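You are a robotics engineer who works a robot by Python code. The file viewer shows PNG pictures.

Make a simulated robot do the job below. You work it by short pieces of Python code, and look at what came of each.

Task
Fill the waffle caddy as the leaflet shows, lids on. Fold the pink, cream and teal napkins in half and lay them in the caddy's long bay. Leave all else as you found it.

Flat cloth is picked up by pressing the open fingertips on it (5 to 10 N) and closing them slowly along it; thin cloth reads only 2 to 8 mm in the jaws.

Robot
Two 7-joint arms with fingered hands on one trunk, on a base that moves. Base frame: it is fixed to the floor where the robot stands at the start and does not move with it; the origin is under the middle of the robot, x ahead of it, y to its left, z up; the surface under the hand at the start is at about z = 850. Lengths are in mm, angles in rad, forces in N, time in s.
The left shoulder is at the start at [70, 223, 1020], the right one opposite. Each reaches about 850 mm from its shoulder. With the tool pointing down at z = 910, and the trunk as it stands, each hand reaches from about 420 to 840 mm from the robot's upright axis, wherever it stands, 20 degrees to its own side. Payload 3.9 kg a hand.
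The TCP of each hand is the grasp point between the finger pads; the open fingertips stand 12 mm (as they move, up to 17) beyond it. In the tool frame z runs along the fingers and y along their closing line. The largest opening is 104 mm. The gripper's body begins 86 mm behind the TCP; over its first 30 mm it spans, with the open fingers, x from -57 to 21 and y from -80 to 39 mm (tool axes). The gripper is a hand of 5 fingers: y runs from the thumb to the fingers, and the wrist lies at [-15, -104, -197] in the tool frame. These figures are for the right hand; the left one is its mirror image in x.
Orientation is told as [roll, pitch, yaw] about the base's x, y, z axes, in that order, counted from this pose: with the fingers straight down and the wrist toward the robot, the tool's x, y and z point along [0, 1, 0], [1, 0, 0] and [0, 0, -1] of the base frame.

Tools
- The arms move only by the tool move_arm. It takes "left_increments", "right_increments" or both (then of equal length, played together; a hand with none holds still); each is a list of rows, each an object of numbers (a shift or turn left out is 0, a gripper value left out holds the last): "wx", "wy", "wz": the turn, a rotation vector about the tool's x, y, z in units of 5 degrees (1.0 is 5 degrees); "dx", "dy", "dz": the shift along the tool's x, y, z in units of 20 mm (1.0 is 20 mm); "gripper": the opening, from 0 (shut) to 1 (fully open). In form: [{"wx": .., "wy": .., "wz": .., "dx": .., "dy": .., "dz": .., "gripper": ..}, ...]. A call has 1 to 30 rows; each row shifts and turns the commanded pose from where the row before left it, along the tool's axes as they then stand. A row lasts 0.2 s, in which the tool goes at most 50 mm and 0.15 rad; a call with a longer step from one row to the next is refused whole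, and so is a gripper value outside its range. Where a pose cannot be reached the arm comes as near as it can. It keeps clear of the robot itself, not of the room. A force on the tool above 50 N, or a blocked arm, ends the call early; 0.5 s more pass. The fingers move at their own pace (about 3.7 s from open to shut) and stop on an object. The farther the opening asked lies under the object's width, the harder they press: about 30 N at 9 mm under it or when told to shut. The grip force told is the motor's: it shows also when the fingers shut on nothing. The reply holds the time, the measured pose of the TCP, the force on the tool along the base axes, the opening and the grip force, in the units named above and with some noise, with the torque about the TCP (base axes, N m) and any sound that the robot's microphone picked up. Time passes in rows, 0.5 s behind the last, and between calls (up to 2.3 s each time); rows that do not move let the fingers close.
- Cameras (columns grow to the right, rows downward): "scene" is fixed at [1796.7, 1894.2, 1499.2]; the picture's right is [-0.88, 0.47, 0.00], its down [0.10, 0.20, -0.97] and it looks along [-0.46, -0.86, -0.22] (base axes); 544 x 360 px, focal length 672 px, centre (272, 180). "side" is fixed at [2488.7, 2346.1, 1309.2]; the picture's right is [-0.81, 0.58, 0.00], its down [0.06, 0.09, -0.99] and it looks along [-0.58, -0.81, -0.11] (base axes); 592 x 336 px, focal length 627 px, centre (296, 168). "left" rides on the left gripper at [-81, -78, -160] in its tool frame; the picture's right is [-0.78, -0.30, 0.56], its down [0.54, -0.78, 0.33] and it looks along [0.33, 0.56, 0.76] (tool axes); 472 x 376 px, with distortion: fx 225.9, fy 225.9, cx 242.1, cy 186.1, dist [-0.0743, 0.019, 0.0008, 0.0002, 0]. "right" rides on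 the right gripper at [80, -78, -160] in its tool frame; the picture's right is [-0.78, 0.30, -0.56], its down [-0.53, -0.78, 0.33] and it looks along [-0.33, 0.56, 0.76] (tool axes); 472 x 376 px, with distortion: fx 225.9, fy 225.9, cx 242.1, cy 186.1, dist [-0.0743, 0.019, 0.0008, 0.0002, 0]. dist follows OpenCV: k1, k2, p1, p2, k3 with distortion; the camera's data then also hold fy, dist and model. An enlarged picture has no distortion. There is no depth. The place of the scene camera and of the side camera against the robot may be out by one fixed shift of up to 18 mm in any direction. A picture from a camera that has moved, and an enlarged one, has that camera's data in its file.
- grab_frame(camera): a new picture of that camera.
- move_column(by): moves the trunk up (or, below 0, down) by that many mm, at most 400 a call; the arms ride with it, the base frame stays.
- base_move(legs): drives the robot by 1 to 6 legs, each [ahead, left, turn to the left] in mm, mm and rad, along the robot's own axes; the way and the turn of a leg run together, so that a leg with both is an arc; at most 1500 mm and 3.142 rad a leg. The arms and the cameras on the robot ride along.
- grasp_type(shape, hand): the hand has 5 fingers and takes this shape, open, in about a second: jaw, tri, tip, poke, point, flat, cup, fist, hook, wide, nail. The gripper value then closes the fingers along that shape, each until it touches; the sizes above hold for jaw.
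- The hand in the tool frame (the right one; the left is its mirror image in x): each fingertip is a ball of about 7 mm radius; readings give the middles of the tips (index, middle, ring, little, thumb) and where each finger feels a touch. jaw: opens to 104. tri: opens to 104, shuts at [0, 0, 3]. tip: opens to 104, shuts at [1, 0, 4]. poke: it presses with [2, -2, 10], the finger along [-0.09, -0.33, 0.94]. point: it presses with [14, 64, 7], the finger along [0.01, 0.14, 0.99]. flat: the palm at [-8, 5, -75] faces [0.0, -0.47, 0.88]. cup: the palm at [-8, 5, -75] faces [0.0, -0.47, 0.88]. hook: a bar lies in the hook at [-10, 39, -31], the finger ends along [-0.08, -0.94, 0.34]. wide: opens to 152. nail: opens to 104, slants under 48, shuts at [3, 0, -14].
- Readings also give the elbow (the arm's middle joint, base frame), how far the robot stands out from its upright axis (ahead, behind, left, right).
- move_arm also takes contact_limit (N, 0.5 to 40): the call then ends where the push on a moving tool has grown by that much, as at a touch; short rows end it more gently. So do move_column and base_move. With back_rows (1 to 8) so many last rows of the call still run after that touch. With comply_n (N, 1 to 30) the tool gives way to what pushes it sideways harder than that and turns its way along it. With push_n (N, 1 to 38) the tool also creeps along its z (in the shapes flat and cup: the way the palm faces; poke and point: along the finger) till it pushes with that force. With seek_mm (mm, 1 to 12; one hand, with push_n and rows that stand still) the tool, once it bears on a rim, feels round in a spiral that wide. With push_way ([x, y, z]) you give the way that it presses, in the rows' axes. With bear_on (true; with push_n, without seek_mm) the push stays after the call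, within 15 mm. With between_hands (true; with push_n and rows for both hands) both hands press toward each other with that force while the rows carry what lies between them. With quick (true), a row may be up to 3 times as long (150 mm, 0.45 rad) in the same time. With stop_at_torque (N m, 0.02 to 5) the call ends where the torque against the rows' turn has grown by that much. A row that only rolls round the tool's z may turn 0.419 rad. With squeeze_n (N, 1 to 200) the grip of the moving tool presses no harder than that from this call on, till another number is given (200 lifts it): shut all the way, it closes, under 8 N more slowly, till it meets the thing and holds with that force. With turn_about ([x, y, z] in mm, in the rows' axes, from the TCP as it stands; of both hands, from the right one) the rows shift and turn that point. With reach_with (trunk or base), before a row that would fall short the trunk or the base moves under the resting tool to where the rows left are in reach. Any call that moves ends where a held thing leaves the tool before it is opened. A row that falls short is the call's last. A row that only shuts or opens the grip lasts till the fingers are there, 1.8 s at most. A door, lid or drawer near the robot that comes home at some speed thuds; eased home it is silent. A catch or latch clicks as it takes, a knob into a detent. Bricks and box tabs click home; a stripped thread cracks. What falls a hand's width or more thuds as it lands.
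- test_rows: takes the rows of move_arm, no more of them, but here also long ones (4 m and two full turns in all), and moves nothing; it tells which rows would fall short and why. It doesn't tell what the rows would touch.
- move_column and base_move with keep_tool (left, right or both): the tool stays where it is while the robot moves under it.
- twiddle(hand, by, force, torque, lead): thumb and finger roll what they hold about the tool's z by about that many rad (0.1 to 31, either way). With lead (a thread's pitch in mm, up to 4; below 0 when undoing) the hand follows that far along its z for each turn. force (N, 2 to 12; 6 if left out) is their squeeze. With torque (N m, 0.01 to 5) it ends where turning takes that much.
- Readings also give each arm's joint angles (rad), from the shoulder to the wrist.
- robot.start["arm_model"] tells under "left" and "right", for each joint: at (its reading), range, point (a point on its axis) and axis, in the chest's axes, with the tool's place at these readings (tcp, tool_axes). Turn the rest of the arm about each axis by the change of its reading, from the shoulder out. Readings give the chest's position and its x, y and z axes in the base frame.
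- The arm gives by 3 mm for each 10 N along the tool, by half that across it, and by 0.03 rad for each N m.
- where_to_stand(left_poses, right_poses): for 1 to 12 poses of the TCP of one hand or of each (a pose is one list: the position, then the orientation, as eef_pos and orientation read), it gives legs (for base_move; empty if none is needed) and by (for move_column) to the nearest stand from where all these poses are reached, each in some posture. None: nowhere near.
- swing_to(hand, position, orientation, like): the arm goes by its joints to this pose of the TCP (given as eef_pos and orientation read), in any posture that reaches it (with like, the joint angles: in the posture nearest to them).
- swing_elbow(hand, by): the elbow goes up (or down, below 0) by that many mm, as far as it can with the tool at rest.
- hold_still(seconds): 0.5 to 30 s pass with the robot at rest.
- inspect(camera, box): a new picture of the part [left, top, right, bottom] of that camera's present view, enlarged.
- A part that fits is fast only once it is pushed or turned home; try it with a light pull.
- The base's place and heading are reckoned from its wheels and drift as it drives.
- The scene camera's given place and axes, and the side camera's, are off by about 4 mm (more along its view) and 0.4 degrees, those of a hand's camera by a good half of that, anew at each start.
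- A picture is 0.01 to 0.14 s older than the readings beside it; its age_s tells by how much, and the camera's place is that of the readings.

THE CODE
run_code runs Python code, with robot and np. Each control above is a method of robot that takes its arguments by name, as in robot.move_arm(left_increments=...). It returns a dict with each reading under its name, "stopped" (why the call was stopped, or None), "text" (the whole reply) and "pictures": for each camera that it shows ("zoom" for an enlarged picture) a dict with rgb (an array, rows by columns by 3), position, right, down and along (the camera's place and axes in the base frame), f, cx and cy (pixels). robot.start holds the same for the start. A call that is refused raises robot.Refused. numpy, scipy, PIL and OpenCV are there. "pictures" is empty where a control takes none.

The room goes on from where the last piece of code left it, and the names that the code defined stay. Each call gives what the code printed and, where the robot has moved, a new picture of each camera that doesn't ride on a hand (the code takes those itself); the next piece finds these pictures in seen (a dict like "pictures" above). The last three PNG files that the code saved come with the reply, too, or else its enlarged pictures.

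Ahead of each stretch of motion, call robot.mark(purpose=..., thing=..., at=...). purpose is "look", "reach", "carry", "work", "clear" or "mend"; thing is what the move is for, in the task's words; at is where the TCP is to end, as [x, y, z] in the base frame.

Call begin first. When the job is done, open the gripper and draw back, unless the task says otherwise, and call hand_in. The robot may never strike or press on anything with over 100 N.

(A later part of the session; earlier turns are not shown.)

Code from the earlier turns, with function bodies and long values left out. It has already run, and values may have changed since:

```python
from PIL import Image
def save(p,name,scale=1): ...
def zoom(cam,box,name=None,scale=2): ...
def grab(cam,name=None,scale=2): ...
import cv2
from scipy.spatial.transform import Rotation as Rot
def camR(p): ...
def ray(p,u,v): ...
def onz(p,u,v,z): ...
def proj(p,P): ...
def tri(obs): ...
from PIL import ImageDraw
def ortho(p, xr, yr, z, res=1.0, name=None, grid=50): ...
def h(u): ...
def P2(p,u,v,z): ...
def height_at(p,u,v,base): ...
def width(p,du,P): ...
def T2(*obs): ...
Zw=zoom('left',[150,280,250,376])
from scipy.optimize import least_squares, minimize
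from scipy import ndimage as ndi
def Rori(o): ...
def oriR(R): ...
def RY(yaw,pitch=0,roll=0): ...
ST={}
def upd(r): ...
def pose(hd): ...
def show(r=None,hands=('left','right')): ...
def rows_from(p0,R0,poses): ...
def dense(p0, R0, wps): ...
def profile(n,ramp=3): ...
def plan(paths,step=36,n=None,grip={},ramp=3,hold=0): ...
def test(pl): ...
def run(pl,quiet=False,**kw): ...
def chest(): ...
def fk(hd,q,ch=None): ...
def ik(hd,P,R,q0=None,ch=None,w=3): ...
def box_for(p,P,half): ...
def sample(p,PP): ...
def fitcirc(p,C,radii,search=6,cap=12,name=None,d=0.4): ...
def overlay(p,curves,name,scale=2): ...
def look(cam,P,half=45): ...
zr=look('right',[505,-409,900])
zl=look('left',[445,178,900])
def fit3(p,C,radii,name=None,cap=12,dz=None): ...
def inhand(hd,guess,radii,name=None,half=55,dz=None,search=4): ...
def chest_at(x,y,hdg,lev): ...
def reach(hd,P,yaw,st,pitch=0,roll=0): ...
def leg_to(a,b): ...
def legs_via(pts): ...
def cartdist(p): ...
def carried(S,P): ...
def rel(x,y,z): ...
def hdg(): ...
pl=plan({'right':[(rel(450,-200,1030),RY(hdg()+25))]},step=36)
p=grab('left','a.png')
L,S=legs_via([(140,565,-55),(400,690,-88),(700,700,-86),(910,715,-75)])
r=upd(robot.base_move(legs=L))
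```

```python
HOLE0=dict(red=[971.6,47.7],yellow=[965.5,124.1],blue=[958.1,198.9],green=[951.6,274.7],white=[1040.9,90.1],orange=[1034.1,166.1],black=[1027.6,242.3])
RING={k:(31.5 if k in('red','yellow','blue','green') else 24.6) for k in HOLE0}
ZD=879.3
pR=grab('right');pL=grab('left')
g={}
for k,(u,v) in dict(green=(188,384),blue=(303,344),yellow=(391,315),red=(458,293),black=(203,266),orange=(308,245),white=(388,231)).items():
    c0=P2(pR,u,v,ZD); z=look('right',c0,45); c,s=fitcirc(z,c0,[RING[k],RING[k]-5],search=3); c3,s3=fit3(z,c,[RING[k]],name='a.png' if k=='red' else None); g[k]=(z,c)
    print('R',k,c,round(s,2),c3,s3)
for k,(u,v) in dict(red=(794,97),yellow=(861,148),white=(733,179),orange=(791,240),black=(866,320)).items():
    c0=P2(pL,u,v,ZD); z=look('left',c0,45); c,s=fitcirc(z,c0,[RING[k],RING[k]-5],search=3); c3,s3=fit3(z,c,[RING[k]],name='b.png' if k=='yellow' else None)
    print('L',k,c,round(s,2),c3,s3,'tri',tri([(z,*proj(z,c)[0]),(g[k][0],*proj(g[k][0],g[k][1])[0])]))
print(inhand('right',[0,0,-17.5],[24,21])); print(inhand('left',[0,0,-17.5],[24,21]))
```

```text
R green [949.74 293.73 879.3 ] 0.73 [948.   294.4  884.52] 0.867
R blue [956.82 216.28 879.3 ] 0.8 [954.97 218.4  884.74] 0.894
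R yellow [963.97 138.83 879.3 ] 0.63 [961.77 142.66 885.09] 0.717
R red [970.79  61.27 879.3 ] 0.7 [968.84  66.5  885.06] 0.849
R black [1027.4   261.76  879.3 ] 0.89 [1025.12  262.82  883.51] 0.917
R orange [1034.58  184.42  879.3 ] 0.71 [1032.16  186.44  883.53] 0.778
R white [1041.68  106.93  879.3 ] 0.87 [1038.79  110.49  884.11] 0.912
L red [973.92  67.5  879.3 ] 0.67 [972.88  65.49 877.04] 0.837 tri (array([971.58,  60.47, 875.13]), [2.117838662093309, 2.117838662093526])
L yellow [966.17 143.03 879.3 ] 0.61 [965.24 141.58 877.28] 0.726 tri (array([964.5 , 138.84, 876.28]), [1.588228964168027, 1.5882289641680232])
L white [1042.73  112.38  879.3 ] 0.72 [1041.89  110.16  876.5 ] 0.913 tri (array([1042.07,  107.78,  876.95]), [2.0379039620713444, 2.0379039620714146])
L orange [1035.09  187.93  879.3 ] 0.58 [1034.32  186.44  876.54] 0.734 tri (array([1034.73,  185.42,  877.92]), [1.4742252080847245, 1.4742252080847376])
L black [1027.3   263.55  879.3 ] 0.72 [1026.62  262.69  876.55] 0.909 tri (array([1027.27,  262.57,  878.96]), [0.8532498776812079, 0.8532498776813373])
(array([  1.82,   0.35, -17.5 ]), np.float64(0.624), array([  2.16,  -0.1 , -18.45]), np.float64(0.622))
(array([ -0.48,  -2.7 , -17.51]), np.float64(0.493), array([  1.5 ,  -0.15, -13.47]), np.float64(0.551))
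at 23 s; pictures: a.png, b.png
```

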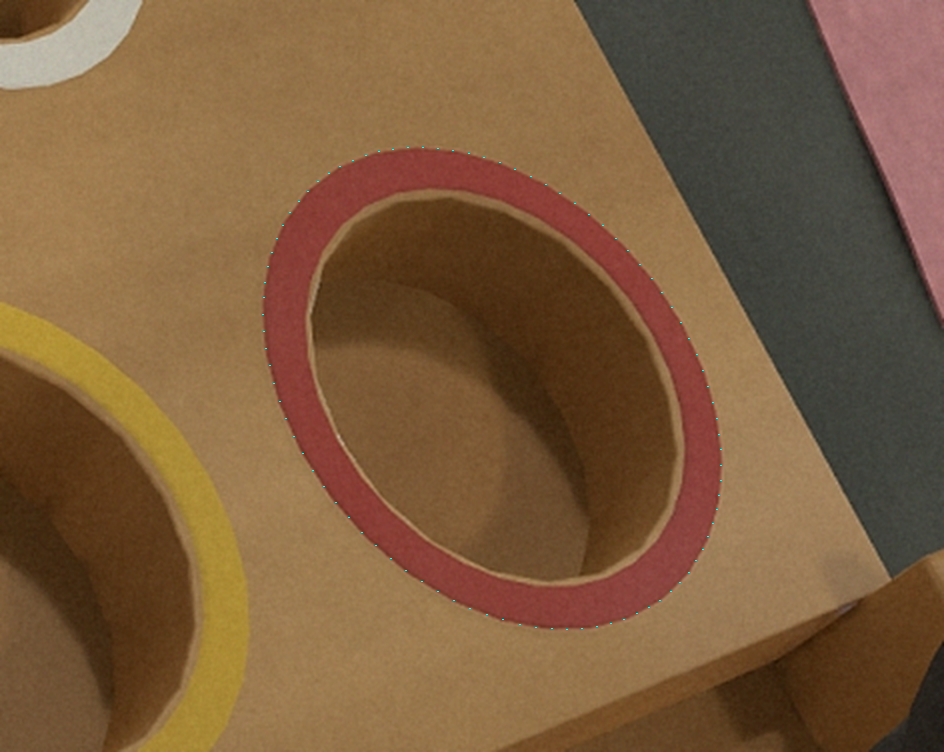

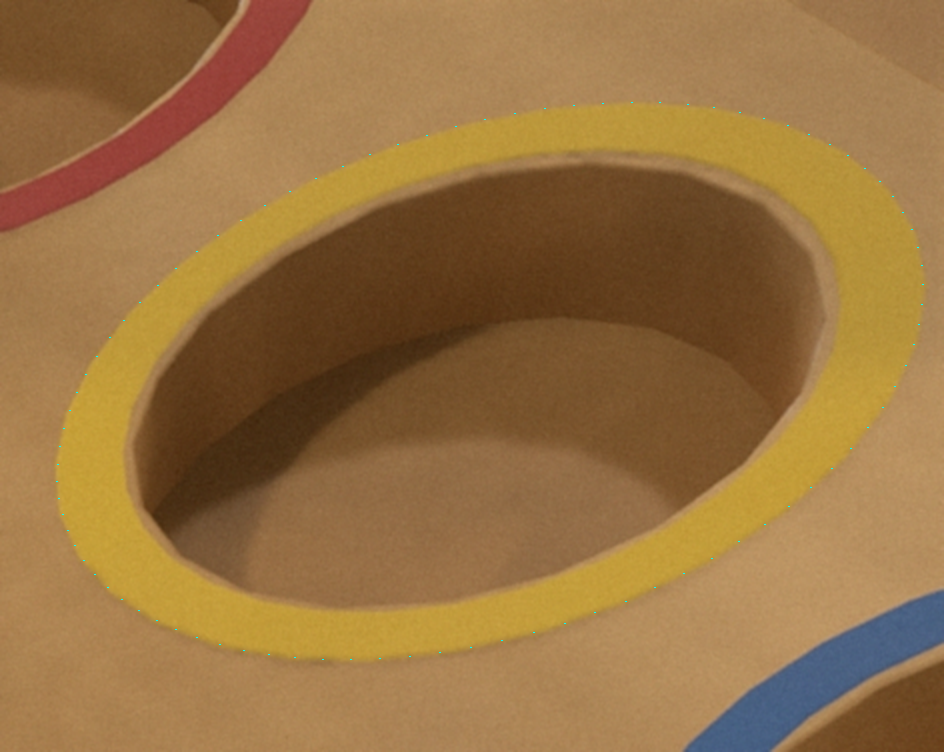

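```python
def circ3(C,n,r,N=120):
    n=np.array(n,float)/np.linalg.norm(n); e1=np.cross(n,[1,0,0.]);e1/=np.linalg.norm(e1);e2=np.cross(n,e1);a=np.linspace(0,2*np.pi,N,endpoint=False)
    return np.array(C)+r*(np.outer(np.cos(a),e1)+np.outer(np.sin(a),e2))
for hd,gs,nm in(('right',[2.16,-.1,-18.45],'a.png'),('left',[1.5,-.15,-13.5],'b.png')):
    P,R=pose(hd); C=P+R@np.array(gs); z=look(hd,P+R@[0,0,8],48)
    overlay(z,[circ3(C,[0,0,1],24),circ3(C,[0,0,1],21),circ3(C-[0,0,57],[0,0,1],24),circ3(C-[0,0,60],[0,0,1],21)],nm)
```

```text
at 23 s; pictures: a.png, b.png
```

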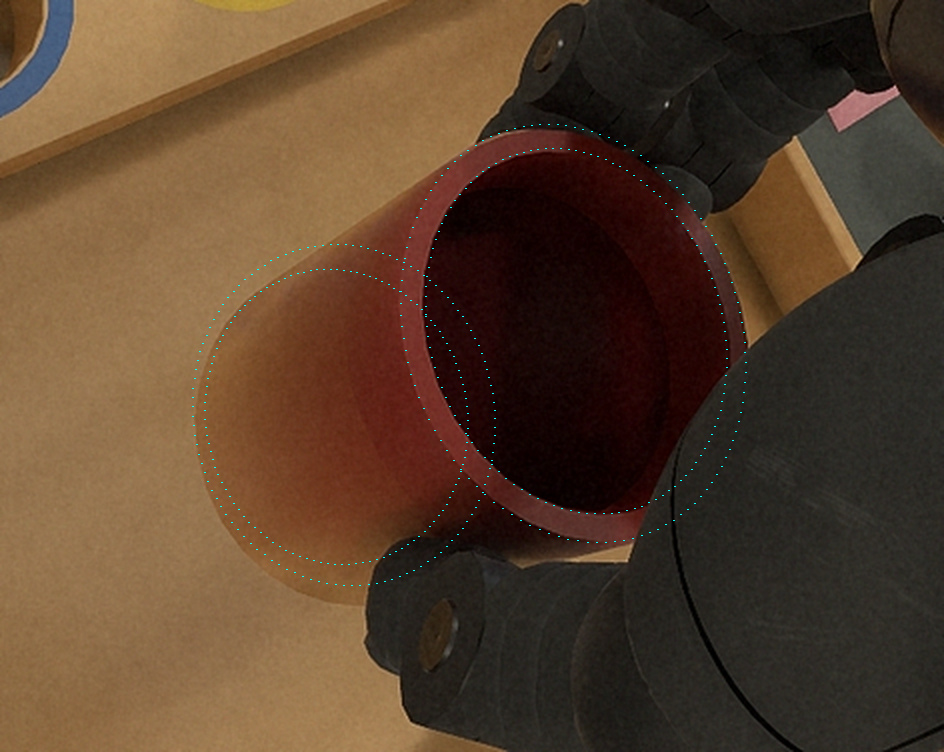

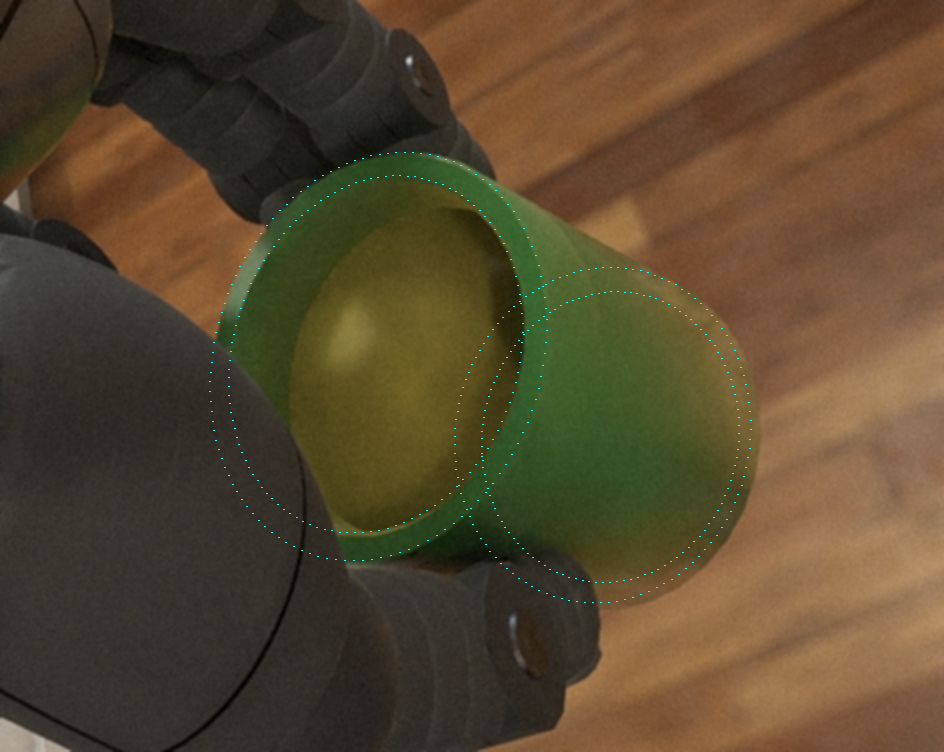

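```python
def imsample(im,uv): return np.stack([ndi.map_coordinates(im[...,c],[uv[:,1],uv[:,0]],order=1,cval=np.nan) for c in range(3)],-1)
def resamp(poly,N):
    poly=np.vstack([poly,poly[:1]]); s=np.r_[0,np.cumsum(np.linalg.norm(np.diff(poly,axis=0),axis=1))]; t=np.linspace(0,s[-1],N,endpoint=False)
    q=np.stack([np.interp(t,s,poly[:,0]),np.interp(t,s,poly[:,1])],1); tg=np.roll(q,-1,0)-np.roll(q,1,0); tg/=np.linalg.norm(tg,axis=1)[:,None]
    return q,np.stack([tg[:,1],-tg[:,0]],1)
def model_curves(p,C,n,M):
    n=n/np.linalg.norm(n);cur=[]
    for grp in M:
        uv=np.vstack([proj(p,circ3(C+n*k,n,r,72)) for k,r in grp]).astype(np.float32)
        cur.append(cv2.convexHull(uv)[:,0].astype(float) if len(grp)>1 else uv.astype(float))
    return cur
def fitbody(p,C,M,n=(0,0,1),name=None,free=(1,1,1,1,1),cap=10,scales=(5,3,1.5),N=160):
    im0=np.asarray(p['rgb']).astype(np.float32); C=np.array(C,float); n=np.array(n,float); v=C-p['position']; v/=np.linalg.norm(v)
    fr=np.array(free,bool)
    def un(y):
        x=np.zeros(5);x[fr]=y; return C+[x[0],x[1],0]+v*x[2]*3, n+[x[3]/40,x[4]/40,0]
    y=np.zeros(fr.sum())
    for d in scales:
        im=ndi.gaussian_filter(im0,(d/2.2,d/2.2,0))
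        def sc(y):
            c,m=un(y);s=0
            for cv in model_curves(p,c,m,M):
                q,nn=resamp(cv,N); g=np.nan_to_num(np.linalg.norm(imsample(im,q+nn*d)-imsample(im,q-nn*d),axis=1)); s+=np.mean(g/(g+cap))
            return -s/len(M)
        o=minimize(sc,y,method='Nelder-Mead',options=dict(xatol=.02,fatol=1e-5,maxfev=700,initial_simplex=y+np.vstack([np.zeros(len(y)),np.eye(len(y))*d/4]))); y=o.x
    c,m=un(y); m/=np.linalg.norm(m)
    if name:
        I=Image.fromarray(im0.astype(np.uint8)); I=I.resize((I.width*2,I.height*2),Image.LANCZOS); dd=ImageDraw.Draw(I)
        for cv in model_curves(p,c,m,M):
            for u,w in resamp(cv,N)[0]: dd.line([(2*u,2*w+.5),(2*u+1,2*w+.5)],fill=(0,255,255))
        I.save(name)
    return c,m,round(-o.fun,3)
CUP=[[(0,24),(-57.5,24),(-60,22)],[(0,21)]]
def tilt(m): return np.degrees(m[:2]/m[2])
c,m,s=fitbody(zr,[503.4,-408.3,911.7],CUP,name='c.png'); print('standing R',c,tilt(m),s)
c,m,s=fitbody(zl,[444,180.5,906.5],CUP); print('standing L',c,tilt(m),s)
def cup_in(hd,gs=(0,0,-17.5),nm=None,M=CUP,half=48,mid=8,nt=(0,0,-1)):
    P,R=pose(hd); z=look(hd,P+R@[0,0,mid],half); c,m,s=fitbody(z,P+R@np.array(gs,float),M,n=R@np.array(nt,float),name=nm)
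    print(hd,'in hand: top',R.T@(c-P),'axis(tool)',tilt(-R.T@m),'world top',c,'tilt',tilt(m),s); return R.T@(c-P),R.T@m
IR=cup_in('right',[2.16,-.1,-18.45],'a.png'); IL=cup_in('left',[1.5,-.15,-13.5],'b.png')
```

```text
standing R [ 502.68 -407.82  913.15] [ 0.48 -0.41] 0.849
standing L [443.4  180.08 907.74] [0.5  0.32] 0.737
right in hand: top [  2.53  -0.58 -19.2 ] axis(tool) [-1.79 -1.65] world top [ 845.15  226.14 1048.89] tilt [ 2.59 -0.16] 0.691
left in hand: top [  0.57  -1.34 -15.09] axis(tool) [-0.42 -0.71] world top [1212.27  322.7  1057.79] tilt [ 0.65 -0.32] 0.597
at 23 s; pictures: c.png, a.png, b.png
```

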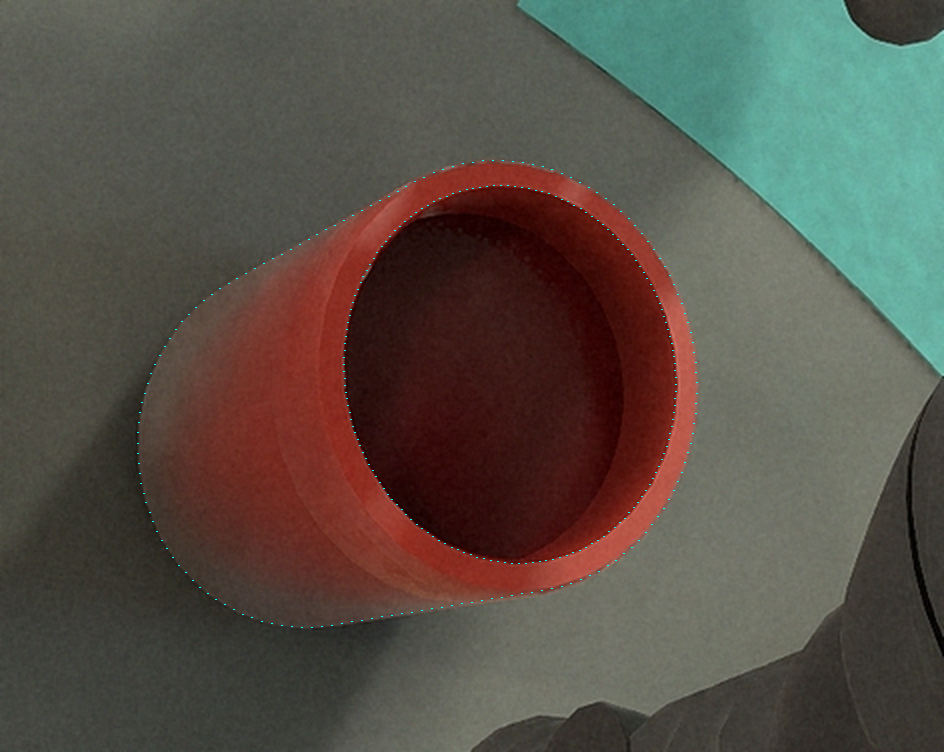

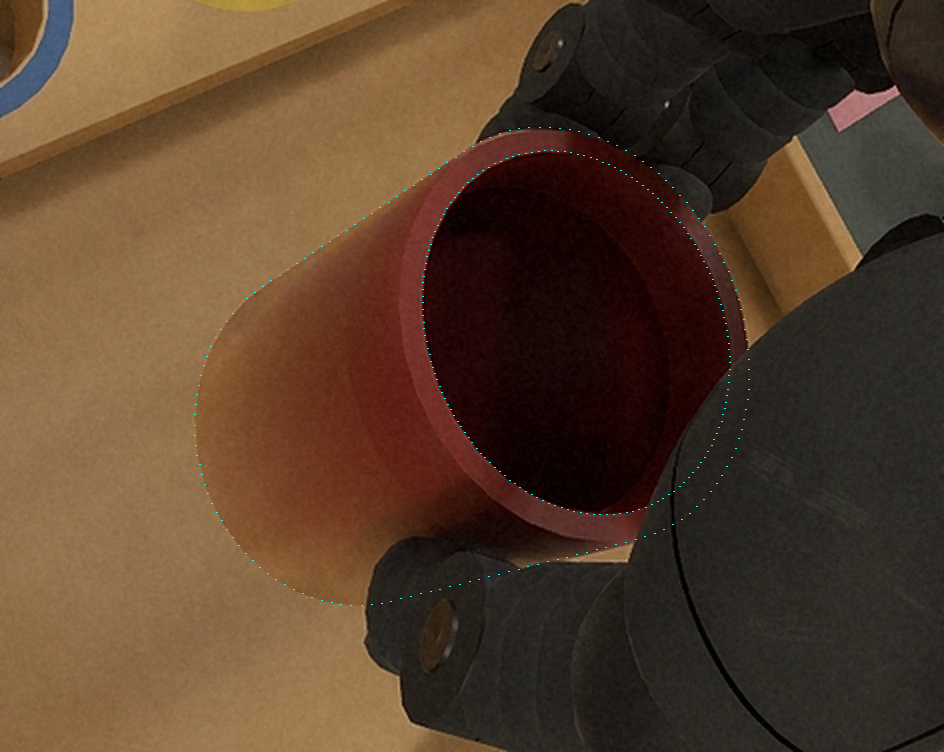

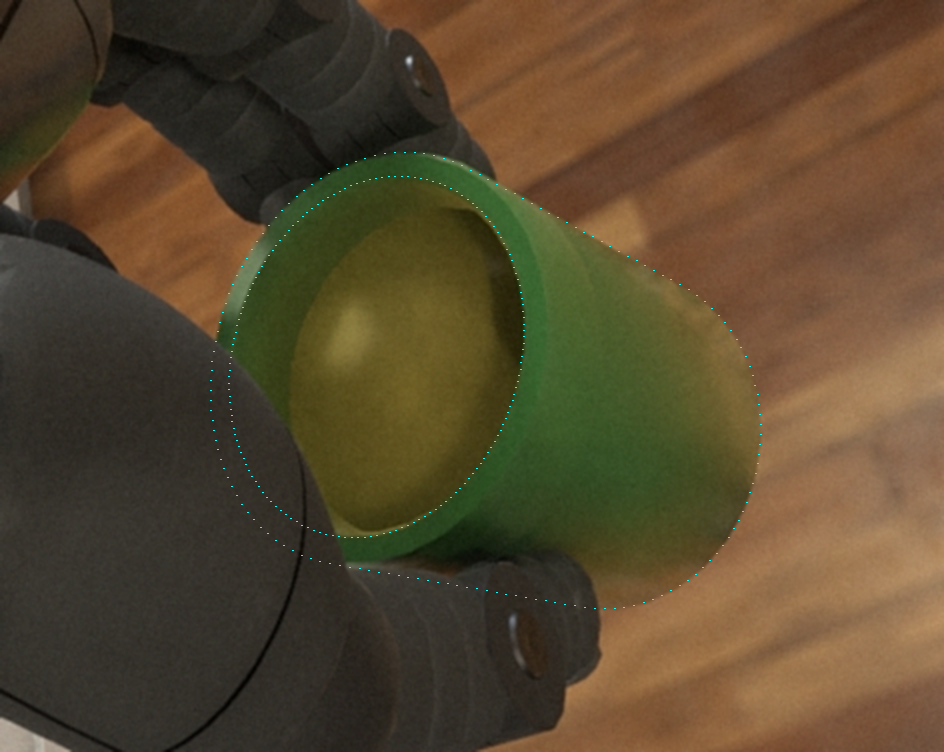

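```python
def tool_for(I,top,yaw,pitch=0):
    t,a=I; R=RY(yaw,pitch); m=R@a; ax=np.cross(m,[0,0,1]); R=Rot.from_rotvec(ax/max(np.linalg.norm(ax),1e-9)*np.arcsin(min(1,np.linalg.norm(ax)))).as_matrix()@R
    return np.array(top,float)-R@t,R
OZ=dict(right=2.7,left=-2.5)
robot.mark(purpose='carry',thing='red cup',at=[970,64,902])
P,R=tool_for(IR,[970,64,ZD+OZ['right']+60+18],-50)
pl=plan({'right':[(P+[-25,30,35],R),(P,R)]},step=34); test(pl); print(P)
r=run(pl)
def ring(hd,k,C,nm=None,search=4):
    z=look(hd,C,48); c,s=fitcirc(z,C,[RING[k]],search=search,name=nm); return c,round(s,2)
for k,C in dict(red=[970,64],yellow=[963,141],white=[1040,109],blue=[956,217]).items():
    print(k,ring('right',k,C+[882],'a.png' if k=='red' else None))
IR=cup_in('right',IR[0],'b.png',nt=IR[1])
```

```text
right hand would fall short: row 7, 8, 9, 10 (row 7: joint 1, 2 at its end (1 is at the shoulder); short by 8.0 mm and 0.0 rad; another posture of the arm reaches the last pose; with reach_with the robot looks for a place from which the rows are in reach)
right fingertips at the last pose, as now bent (base frame): [[993.0, 47.0, 938.0], [978.0, 37.0, 937.0], [944.0, 49.0, 1006.0], [933.0, 43.0, 1010.0], [950.0, 84.0, 937.0]]
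[969.25  61.89 940.76]
   left_touch : [[-8.5, 20.3, 4.2], [6.1, 20.0, 3.6], None, None, [-1.2, -25.7, 2.6]]
   right_touch : [[6.8, 22.9, 3.5], [-7.2, 21.5, 4.0], None, None, [0.1, -24.0, 3.2]]
   right hand out of reach, approached as far as the arm can : row 7 (row 7: joint 1, 2 at its end (1 is at the shoulder); short by 8.0 mm and 0.0 rad)
   right joints allow a turn about the tool's z of : [0.0, 0.0]
right [938.3  97.4 979.2] ori [  1.72  -1.49 -49.9 ] F [0.0, 0.1, -1.7] T [-0.02, -0.01, -0.01] open 36.9 grip 18.2 q [-1.159, 2.559, 0.948, 1.52, 1.609, -0.571, 0.538] elbow [620.0, 336.0, 1277.0]
t 24.9 base [931.6, 710.1, -1.325] chest [924.3, 726.0, 1184.1] out [660.0, 370.0, 540.0, 470.0]
red (array([970.16,  66.19, 882.  ]), np.float64(0.58))
yellow (array([962.48, 143.26, 882.  ]), np.float64(0.63))
white (array([1039.87,  111.38,  882.  ]), np.float64(0.89))
blue (array([955.52, 219.99, 882.  ]), np.float64(0.85))
right in hand: top [  1.05   1.07 -16.02] axis(tool) [-2.91  0.88] world top [939.15  97.27 995.26] tilt [-0.61  2.58] 0.629
at 25 s; pictures: scene, side, a.png, b.png
```

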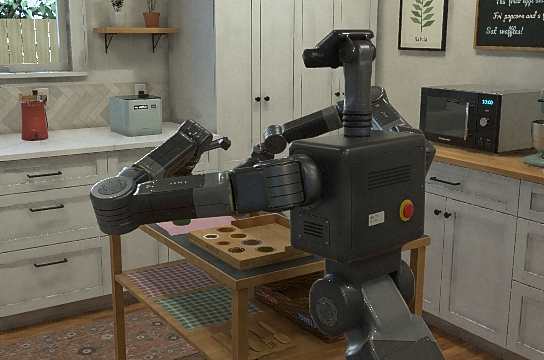

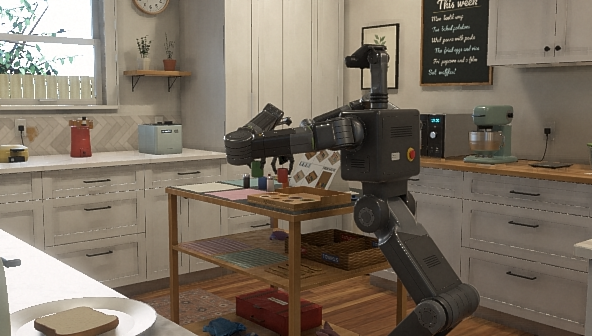

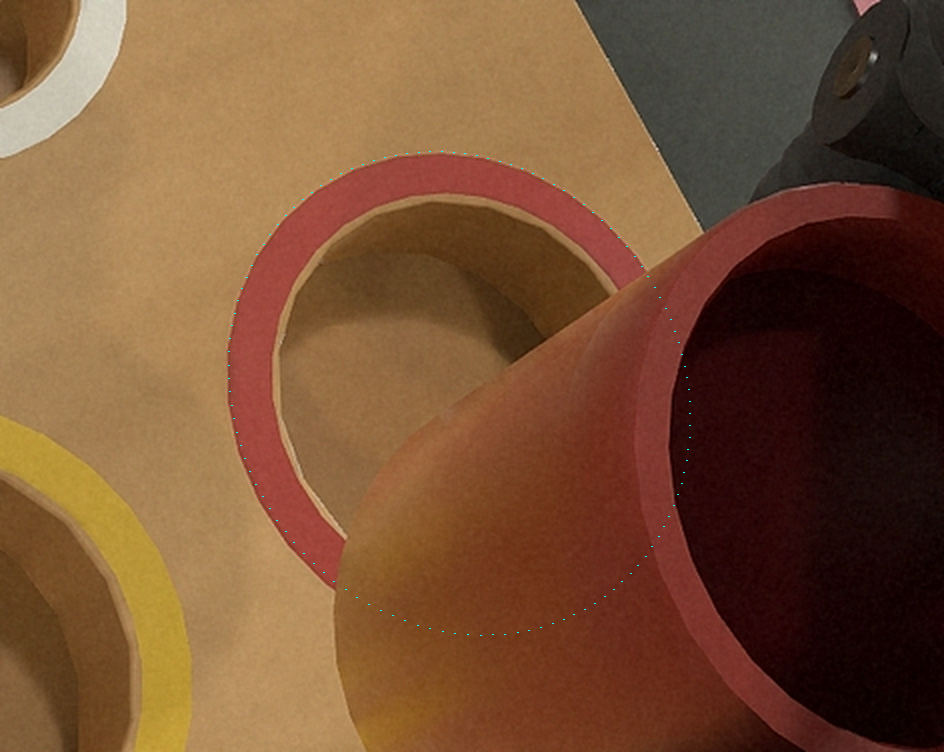

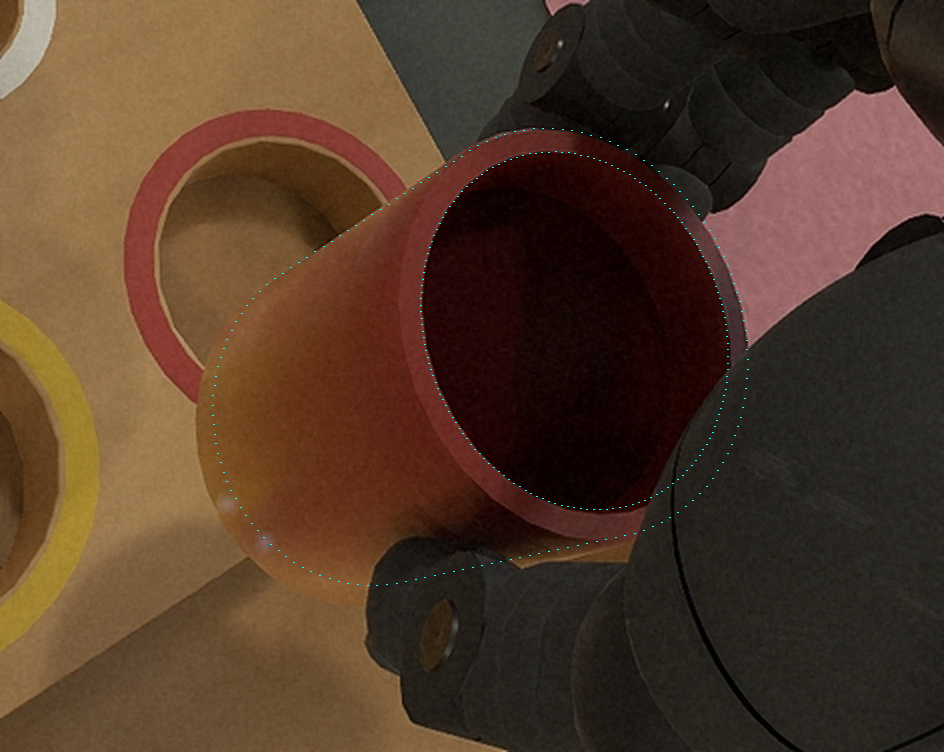

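```python
IR=(np.array([2.53,-0.58,-19.2]),np.array([np.radians(1.79),np.radians(1.65),-1]))
IR=(IR[0],IR[1]/np.linalg.norm(IR[1])); print(tilt(-IR[1]))
b=ST['robot x, y, heading']
for lev in (150,100,50,0):
    for yaw in (-80,-65,-50,-35,-20):
        P,R=tool_for(IR,[970,66,922],yaw)
        q,e,m=ik('right',P,R,None,chest_at(b[0],b[1],hdg(),lev),w=6); print(lev,yaw,q,round(e,1),round(m,2))
```

```text
[-1.79 -1.65]
150 -80 [-1.15  2.57  0.81  1.67  1.03 -0.65  1.55] 80.5 0.0
150 -65 [-1.15  2.57  0.78  1.62  1.12 -0.47  1.25] 70.7 0.0
150 -50 [-1.15  2.57  0.75  1.57  1.43 -0.32  0.74] 67.1 0.0
150 -35 [-1.15  2.57  0.73  1.51  2.11 -0.27 -0.12] 70.4 0.0
150 -20 [-1.15  2.57  0.72  1.45  2.64 -0.36 -0.84] 80.0 0.0
100 -80 [-1.15  2.57  1.02  1.64  1.11 -0.84  1.41] 41.2 0.0
100 -65 [-1.15  2.57  0.99  1.58  1.24 -0.67  1.08] 29.0 0.0
100 -50 [-1.15  2.57  0.96  1.5   1.54 -0.52  0.59] 23.8 0.0
100 -35 [-1.15  2.57  0.94  1.43  2.   -0.47 -0.06] 26.8 0.0
100 -20 [-1.15  2.57  0.92  1.36  2.41 -0.54 -0.65] 37.3 0.0
50 -80 [-1.15  2.57  1.26  1.62  1.14 -1.07  1.29] 14.5 0.0
50 -65 [-1.15  2.57  1.24  1.55  1.28 -0.91  0.95] 0.6 0.0
50 -50 [-1.08  2.57  1.12  1.48  1.58 -0.71  0.53] 0.1 0.0
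50 -35 [-1.11  2.57  1.12  1.38  1.93 -0.68 -0.01] 0.1 0.0
50 -20 [-1.15  2.57  1.17  1.28  2.2  -0.78 -0.49] 6.6 0.0
0 -80 [-1.15  2.57  1.51  1.62  1.14 -1.3   1.19] 1.7 0.0
0 -65 [-0.91  2.57  1.15  1.6   1.43 -0.92  0.94] 0.1 0.0
0 -50 [-0.89  2.55  1.09  1.54  1.68 -0.77  0.52] 0.1 0.02
0 -35 [-0.9   2.55  1.07  1.44  2.01 -0.73  0.  ] 0.1 0.01
0 -20 [-0.97  2.57  1.14  1.31  2.25 -0.85 -0.46] 0.1 0.0
at 25 s; pictures: none, as the robot has not moved
```

```python
for lev in (150,100,50):
    for dx,hh in ((0,-65),(0,-60),(0,-55),(60,-65),(100,-75),(-40,-55)):
        out=[]
        for yaw in (-50,-35):
            P,R=tool_for(IR,[970,66,920],yaw)
            q,e,m=ik('right',P,R,None,chest_at(b[0]+dx,b[1],hh,lev),w=6); out.append((yaw,round(e,1),round(m,2),q[:2].round(2).tolist()))
        st=(b[0]+dx,b[1],hh,lev)
        o2=[(round(float(v[1]),1),round(float(v[2]),2)) for v in (reach('left',[950,294,902],hh-45,st),reach('right',[579,284,893],hh,st),reach('right',[445,275,867],hh-30,st))]
        print(lev,dx,hh,[(a,float(b_),float(c),d) for a,b_,c,d in out],o2)
```

```text
150 0 -65 [(-50, 0.1, 0.0, [-1.15, 2.53]), (-35, 0.2, 0.0, [-1.15, 2.56])] [(0.0, 0.48), (0.0, 0.32), (0.0, 0.42)]
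150 0 -60 [(-50, 0.1, 0.07, [-1.09, 2.42]), (-35, 0.1, 0.05, [-1.1, 2.41])] [(0.0, 0.38), (0.0, 0.33), (0.0, 0.4)]
150 0 -55 [(-50, 0.1, 0.16, [-1.0, 2.31]), (-35, 0.1, 0.14, [-1.01, 2.3])] [(0.0, 0.28), (0.0, 0.28), (0.0, 0.42)]
150 60 -65 [(-50, 0.1, 0.07, [-1.08, 2.41]), (-35, 0.1, 0.02, [-1.13, 2.38])] [(0.0, 0.31), (0.0, 0.38), (0.0, 0.46)]
150 100 -75 [(-50, 4.3, 0.0, [-1.15, 2.57]), (-35, 13.0, 0.0, [-1.15, 2.57])] [(0.0, 0.4), (0.0, 0.56), (0.0, 0.56)]
150 -40 -55 [(-50, 0.1, 0.09, [-1.07, 2.39]), (-35, 0.1, 0.08, [-1.08, 2.38])] [(0.0, 0.39), (0.0, 0.26), (0.0, 0.38)]
100 0 -65 [(-50, 0.1, 0.13, [-0.99, 2.43]), (-35, 0.1, 0.14, [-1.0, 2.43])] [(0.0, 0.46), (0.0, 0.26), (0.0, 0.27)]
100 0 -60 [(-50, 0.0, 0.25, [-0.9, 2.32]), (-35, 0.0, 0.24, [-0.91, 2.31])] [(0.0, 0.37), (0.1, 0.15), (0.0, 0.23)]
100 0 -55 [(-50, 0.0, 0.36, [-0.79, 2.19]), (-35, 0.0, 0.35, [-0.8, 2.19])] [(0.0, 0.26), (0.1, 0.05), (0.0, 0.31)]
100 60 -65 [(-50, 0.0, 0.26, [-0.89, 2.3]), (-35, 0.0, 0.24, [-0.92, 2.31])] [(0.0, 0.3), (0.0, 0.43), (0.0, 0.29)]
100 100 -75 [(-50, 0.1, 0.11, [-1.02, 2.46]), (-35, 0.1, 0.1, [-1.05, 2.46])] [(0.0, 0.39), (0.0, 0.5), (0.0, 0.54)]
100 -40 -55 [(-50, 0.0, 0.27, [-0.88, 2.29]), (-35, 0.0, 0.27, [-0.88, 2.28])] [(0.0, 0.37), (0.1, 0.08), (0.0, 0.23)]
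50 0 -65 [(-50, 0.0, 0.23, [-0.85, 2.34]), (-35, 0.0, 0.23, [-0.86, 2.34])] [(0.0, 0.44), (0.0, 0.23), (0.0, 0.47)]
50 0 -60 [(-50, 0.0, 0.36, [-0.76, 2.21]), (-35, 0.0, 0.36, [-0.77, 2.21])] [(0.0, 0.35), (0.0, 0.27), (0.1, 0.03)]
50 0 -55 [(-50, 0.0, 0.45, [-0.7, 2.03]), (-35, 0.0, 0.45, [-0.7, 2.03])] [(0.0, 0.25), (0.0, 0.32), (10.8, 0.0)]
50 60 -65 [(-50, 0.0, 0.37, [-0.75, 2.19]), (-35, 0.0, 0.36, [-0.77, 2.2])] [(0.0, 0.28), (0.0, 0.41), (0.0, 0.45)]
50 100 -75 [(-50, 0.0, 0.2, [-0.87, 2.37]), (-35, 0.0, 0.18, [-0.9, 2.38])] [(0.0, 0.38), (0.0, 0.45), (0.0, 0.56)]
50 -40 -55 [(-50, 0.0, 0.39, [-0.74, 2.17]), (-35, 0.0, 0.4, [-0.74, 2.17])] [(0.0, 0.36), (0.0, 0.2), (0.0, 0.16)]
at 25 s; pictures: none, as the robot has not moved
```

```python
def go(paths,quiet=False,mv={},**kw):
    pl=plan(paths,**kw); r=robot.test_rows(**{k:v[:30] for k,v in pl.items()})
    if 'every row is in reach' not in r['text']: print(r['text']); raise RuntimeError('not in reach')
    return run(pl,quiet=quiet,**mv)
robot.mark(purpose='mend',thing='red cup',at=[970,66,935])
r=upd(robot.base_move(legs=[[0,0,0.365]],keep_tool='right')); show(r)
for k,C in dict(red=[970,66],yellow=[962.5,143],white=[1040,111],blue=[955.5,220]).items():
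    print(k,ring('right',k,C+[882],'a.png' if k=='red' else None,search=8))
```

```text
left_touch : [[-8.1, 21.3, 4.0], [5.6, 20.0, 3.9], None, None, [-0.8, -25.5, 2.5]]
   right_touch : [[6.8, 22.8, 4.0], [-6.7, 20.6, 4.4], None, None, [0.1, -23.3, 3.2]]
left [1324.9  439.5 1043. ] ori [ -0.11  -0.29 -60.91] F [0.0, 0.0, -1.6] T [-0.01, -0.01, 0.0] open 36.4 grip 17.0 q [1.361, 0.904, -1.077, 2.19, 1.03, -1.607, 1.063] elbow [1448.0, 778.0, 1141.0]
right [927.3  97.2 979.2] ori [  2.01  -1.6  -50.82] F [-0.1, -0.1, -1.8] T [-0.01, -0.03, 0.01] open 36.9 grip 18.4 q [-0.887, 1.995, 0.717, 1.868, 1.311, -0.689, 0.759] elbow [581.0, 300.0, 1261.0]
t 28.3 base [928.4, 708.7, -0.979] chest [917.3, 723.9, 1184.5] out [570.0, 370.0, 540.0, 590.0]
red (array([965.2 ,  65.75, 882.  ]), np.float64(0.62))
yellow (array([958.28, 142.67, 882.  ]), np.float64(0.67))
white (array([1035.25,  110.39,  882.  ]), np.float64(0.89))
blue (array([951.89, 219.33, 882.  ]), np.float64(0.83))
at 28 s; pictures: scene, side, a.png
```

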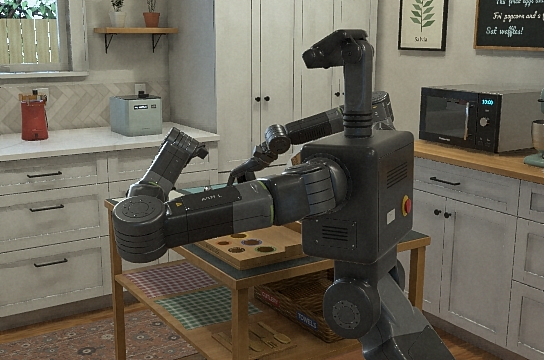

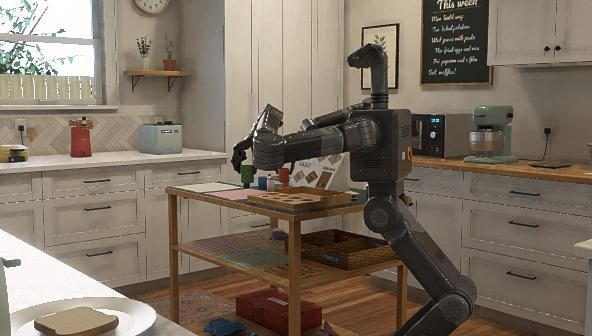

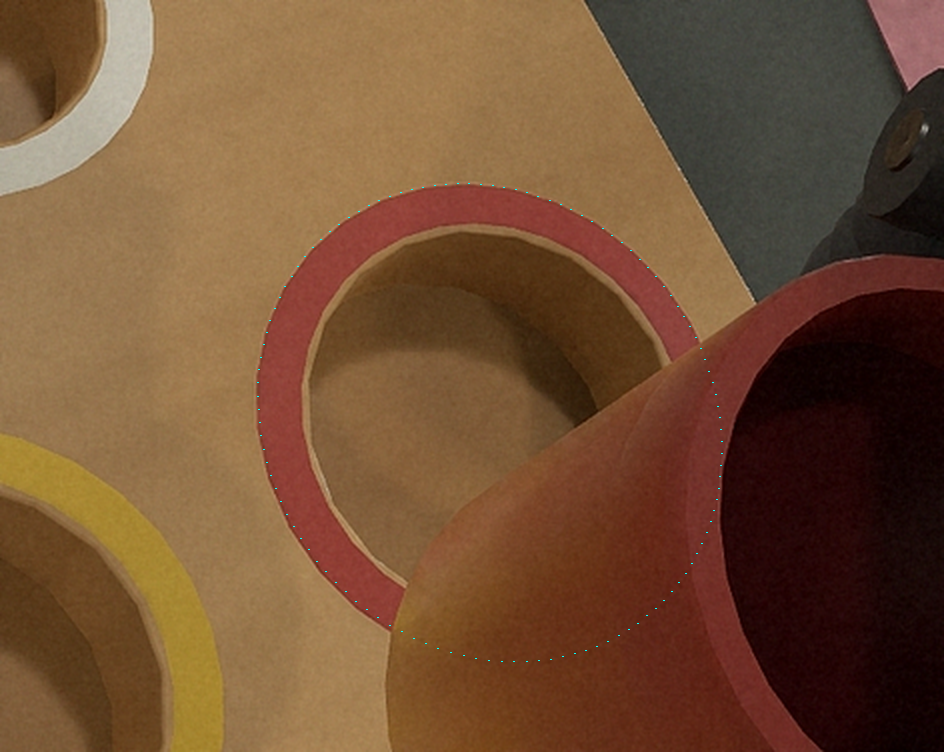

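```python
robot.mark(purpose='carry',thing='red cup',at=[965,65,902])
P,R=tool_for(IR,[965.2,66,882+60+8],-50)
r=go({'right':[(P+[-8,8,18],R),(P,R)]},step=22)
for k,C in dict(red=[965.2,66],yellow=[958.3,142.7],white=[1035,110.4]).items():
    print(k,ring('right',k,C+[882],'a.png' if k=='red' else None,search=3))
def bottom(hd,I,L=60):
    P,R=pose(hd); return P+R@(I[0]-L*I[1]), tilt(R@I[1])
print(bottom('right',IR))
I2=cup_in('right',IR[0],'b.png',nt=IR[1]); print(bottom('right',I2))
```

```text
left_touch : [[-8.4, 20.6, 4.0], [5.7, 20.1, 4.6], None, None, [-1.1, -26.9, 3.5]]
   right_touch : [[6.5, 23.3, 3.9], [-6.9, 21.1, 3.8], None, None, [-0.3, -24.2, 2.8]]
   right joints allow a turn about the tool's z of : [1.396, 0.0]
right [964.6  64.  931. ] ori [  1.72  -1.6  -50.19] F [0.0, 0.2, -1.6] T [-0.03, 0.0, -0.01] open 36.9 grip 18.4 q [-0.976, 2.26, 0.546, 1.674, 1.333, -0.421, 0.878] elbow [657.0, 271.0, 1284.0]
t 30.4 base [928.4, 708.7, -0.98] chest [917.8, 723.6, 1183.9] out [620.0, 370.0, 540.0, 550.0]
red (array([964.84,  66.86, 882.  ]), np.float64(0.59))
yellow (array([958.12, 143.57, 882.  ]), np.float64(0.57))
white (array([1035.41,  111.11,  882.  ]), np.float64(0.88))
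(array([965.3 ,  66.1 , 890.24]), array([0.08, 0.01]))
right in hand: top [  2.4   -0.58 -19.06] axis(tool) [-1.96 -1.77] world top [965.29  66.03 950.1 ] tilt [0.29 0.03] 0.717
(array([964.98,  65.99, 890.1 ]), array([0.29, 0.03]))
at 30 s; pictures: scene, side, a.png, b.png
```

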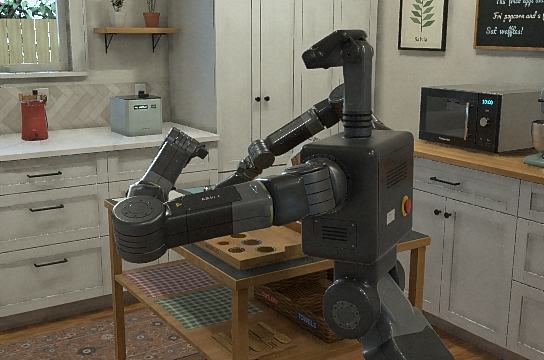

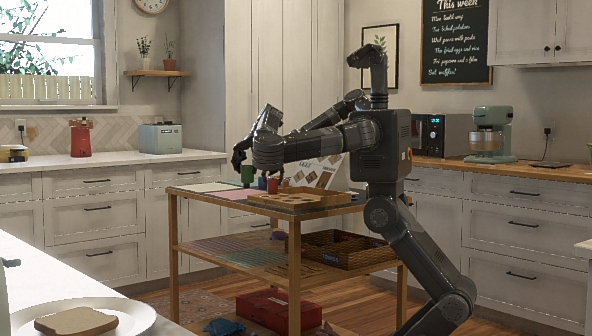

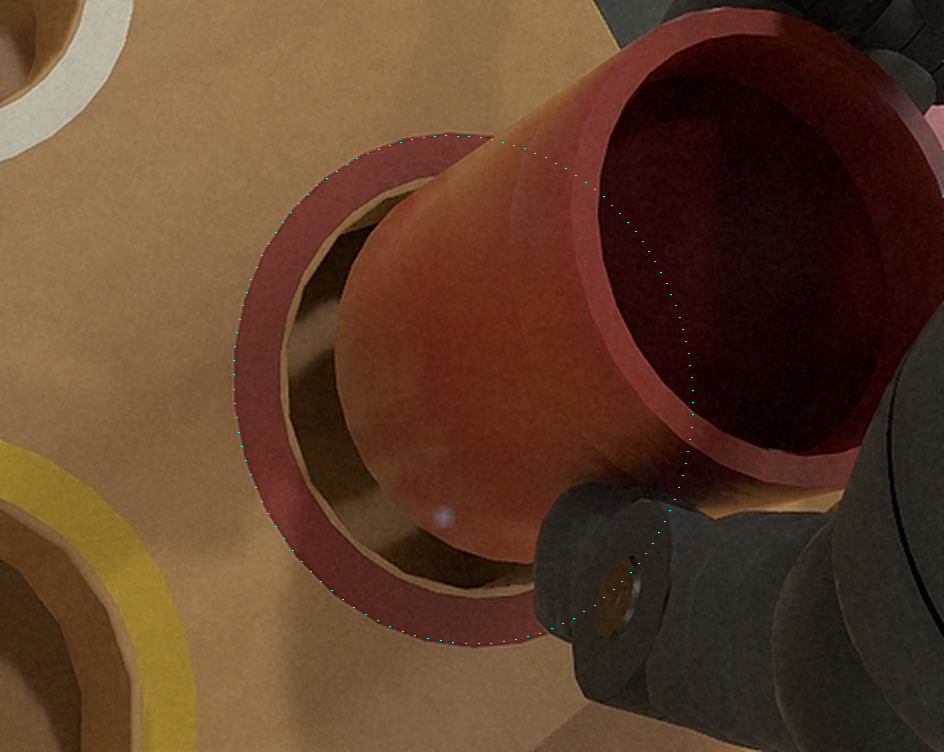

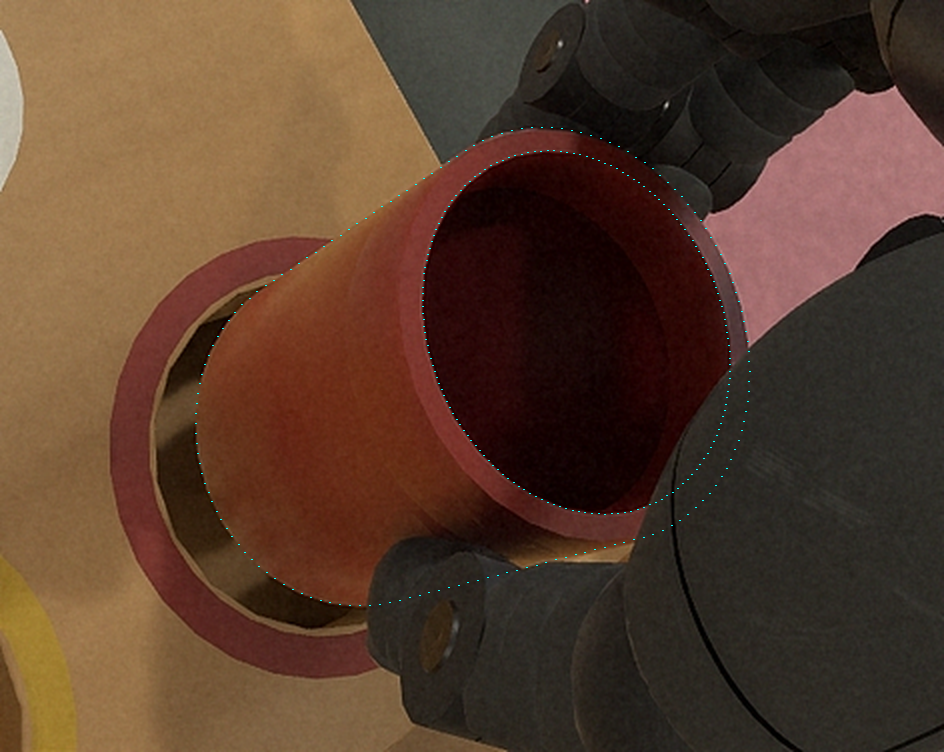

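```python
def show(r=None,hands=('left','right')):
    if r is not None and r.get('stopped'): print('STOPPED:',r['stopped'])
    if r is not None:
        for k in r:
            if k not in robot.start and 'joints allow' not in k and not any(k.startswith(o) for o in('left','right') if o not in hands): print('  ',k,':',r[k])
    for hd in hands:
        print(hd,np.array(ST[hd+'_eef_pos']),'ori',np.degrees(ST[hd+'_orientation']),'F',ST[hd+'_force'],'T',ST[hd+'_ft_torque'],'open',ST[hd+'_opening'],'grip',ST[hd+'_finger_force'],'q',np.round(ST[hd+'_joint angles'],2).tolist(),'elbow',ST[hd+'_elbow'])
    print('t',ST['time'],'base',ST['robot x, y, heading'],'out',ST['stands out'])
P,R=pose('right')
r=go({'right':[(P+[-.1,.7,-4],R),(P+[-.1,.8,-33],R)]},step=4,ramp=2,mv=dict(contact_limit=5))
print(bottom('right',IR))
```

```text
STOPPED: stopped in row 10 (right hand): the force on the tool changed by as much as was asked; the commanded pose now lies on the row's line, as far along as the tool got
   right_touch : [[8.0, 23.0, 4.5], [-7.1, 21.5, 3.2], None, None, [2.1, -23.8, 3.2]]
   stopped in row 10 (right hand) : the force on the tool changed by as much as was asked; the commanded pose now lies on the row's line, as far along as the tool got
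right [964.9  65.5 906.5] ori [  1.72  -1.49 -50.19] F [-0.2, -0.2, -0.8] T [0.01, 0.0, 0.0] open 37.2 grip 18.1 q [-1.04, 2.26, 0.56, 1.66, 1.23, -0.39, 0.97] elbow [662.0, 265.9, 1272.0]
t 32.9 base [928.4, 708.7, -0.98] out [620.0, 370.0, 540.0, 550.0]
(array([965.54,  67.66, 865.75]), array([ 0.16, -0.08]))
at 33 s; pictures: scene, side
```

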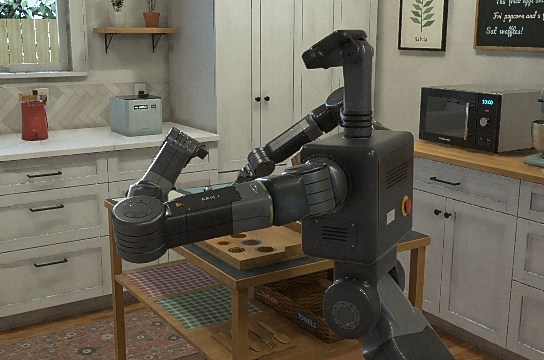

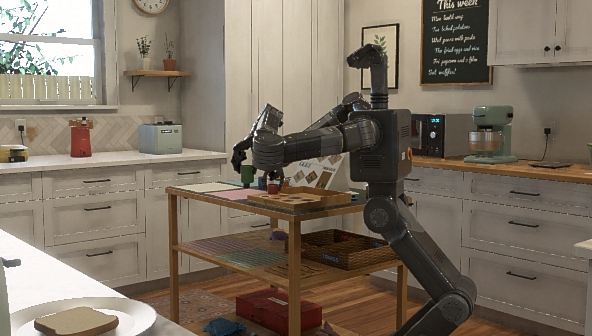

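```python
c,s=ring('right','yellow',[958,143.5,882]); z=look('right',c,45)
a=np.linspace(0,2*np.pi,120,endpoint=False);U=np.stack([np.cos(a),np.sin(a),0*a],1)
overlay(z,[c+U*31.5,c+U*25.2,c+U[::2]*25.2-[0,0,20],c+U[::2]*25.2-[0,0,15]],'a.png')
I2=cup_in('right',IR[0],'b.png',nt=IR[1]); print(bottom('right',I2)); print(ring('right','red',[965,66.8,882],search=2),c)
```

```text
right in hand: top [  0.69   2.03 -13.38] axis(tool) [2.14 0.92] world top [966.19  64.39 919.94] tilt [-4.52 -0.63] 0.581
(array([970.91,  65.05, 860.13]), array([-4.52, -0.63]))
(array([965.2 ,  66.87, 882.  ]), np.float64(0.55)) [958.11 143.88 882.  ]
at 33 s; pictures: a.png, b.png
```

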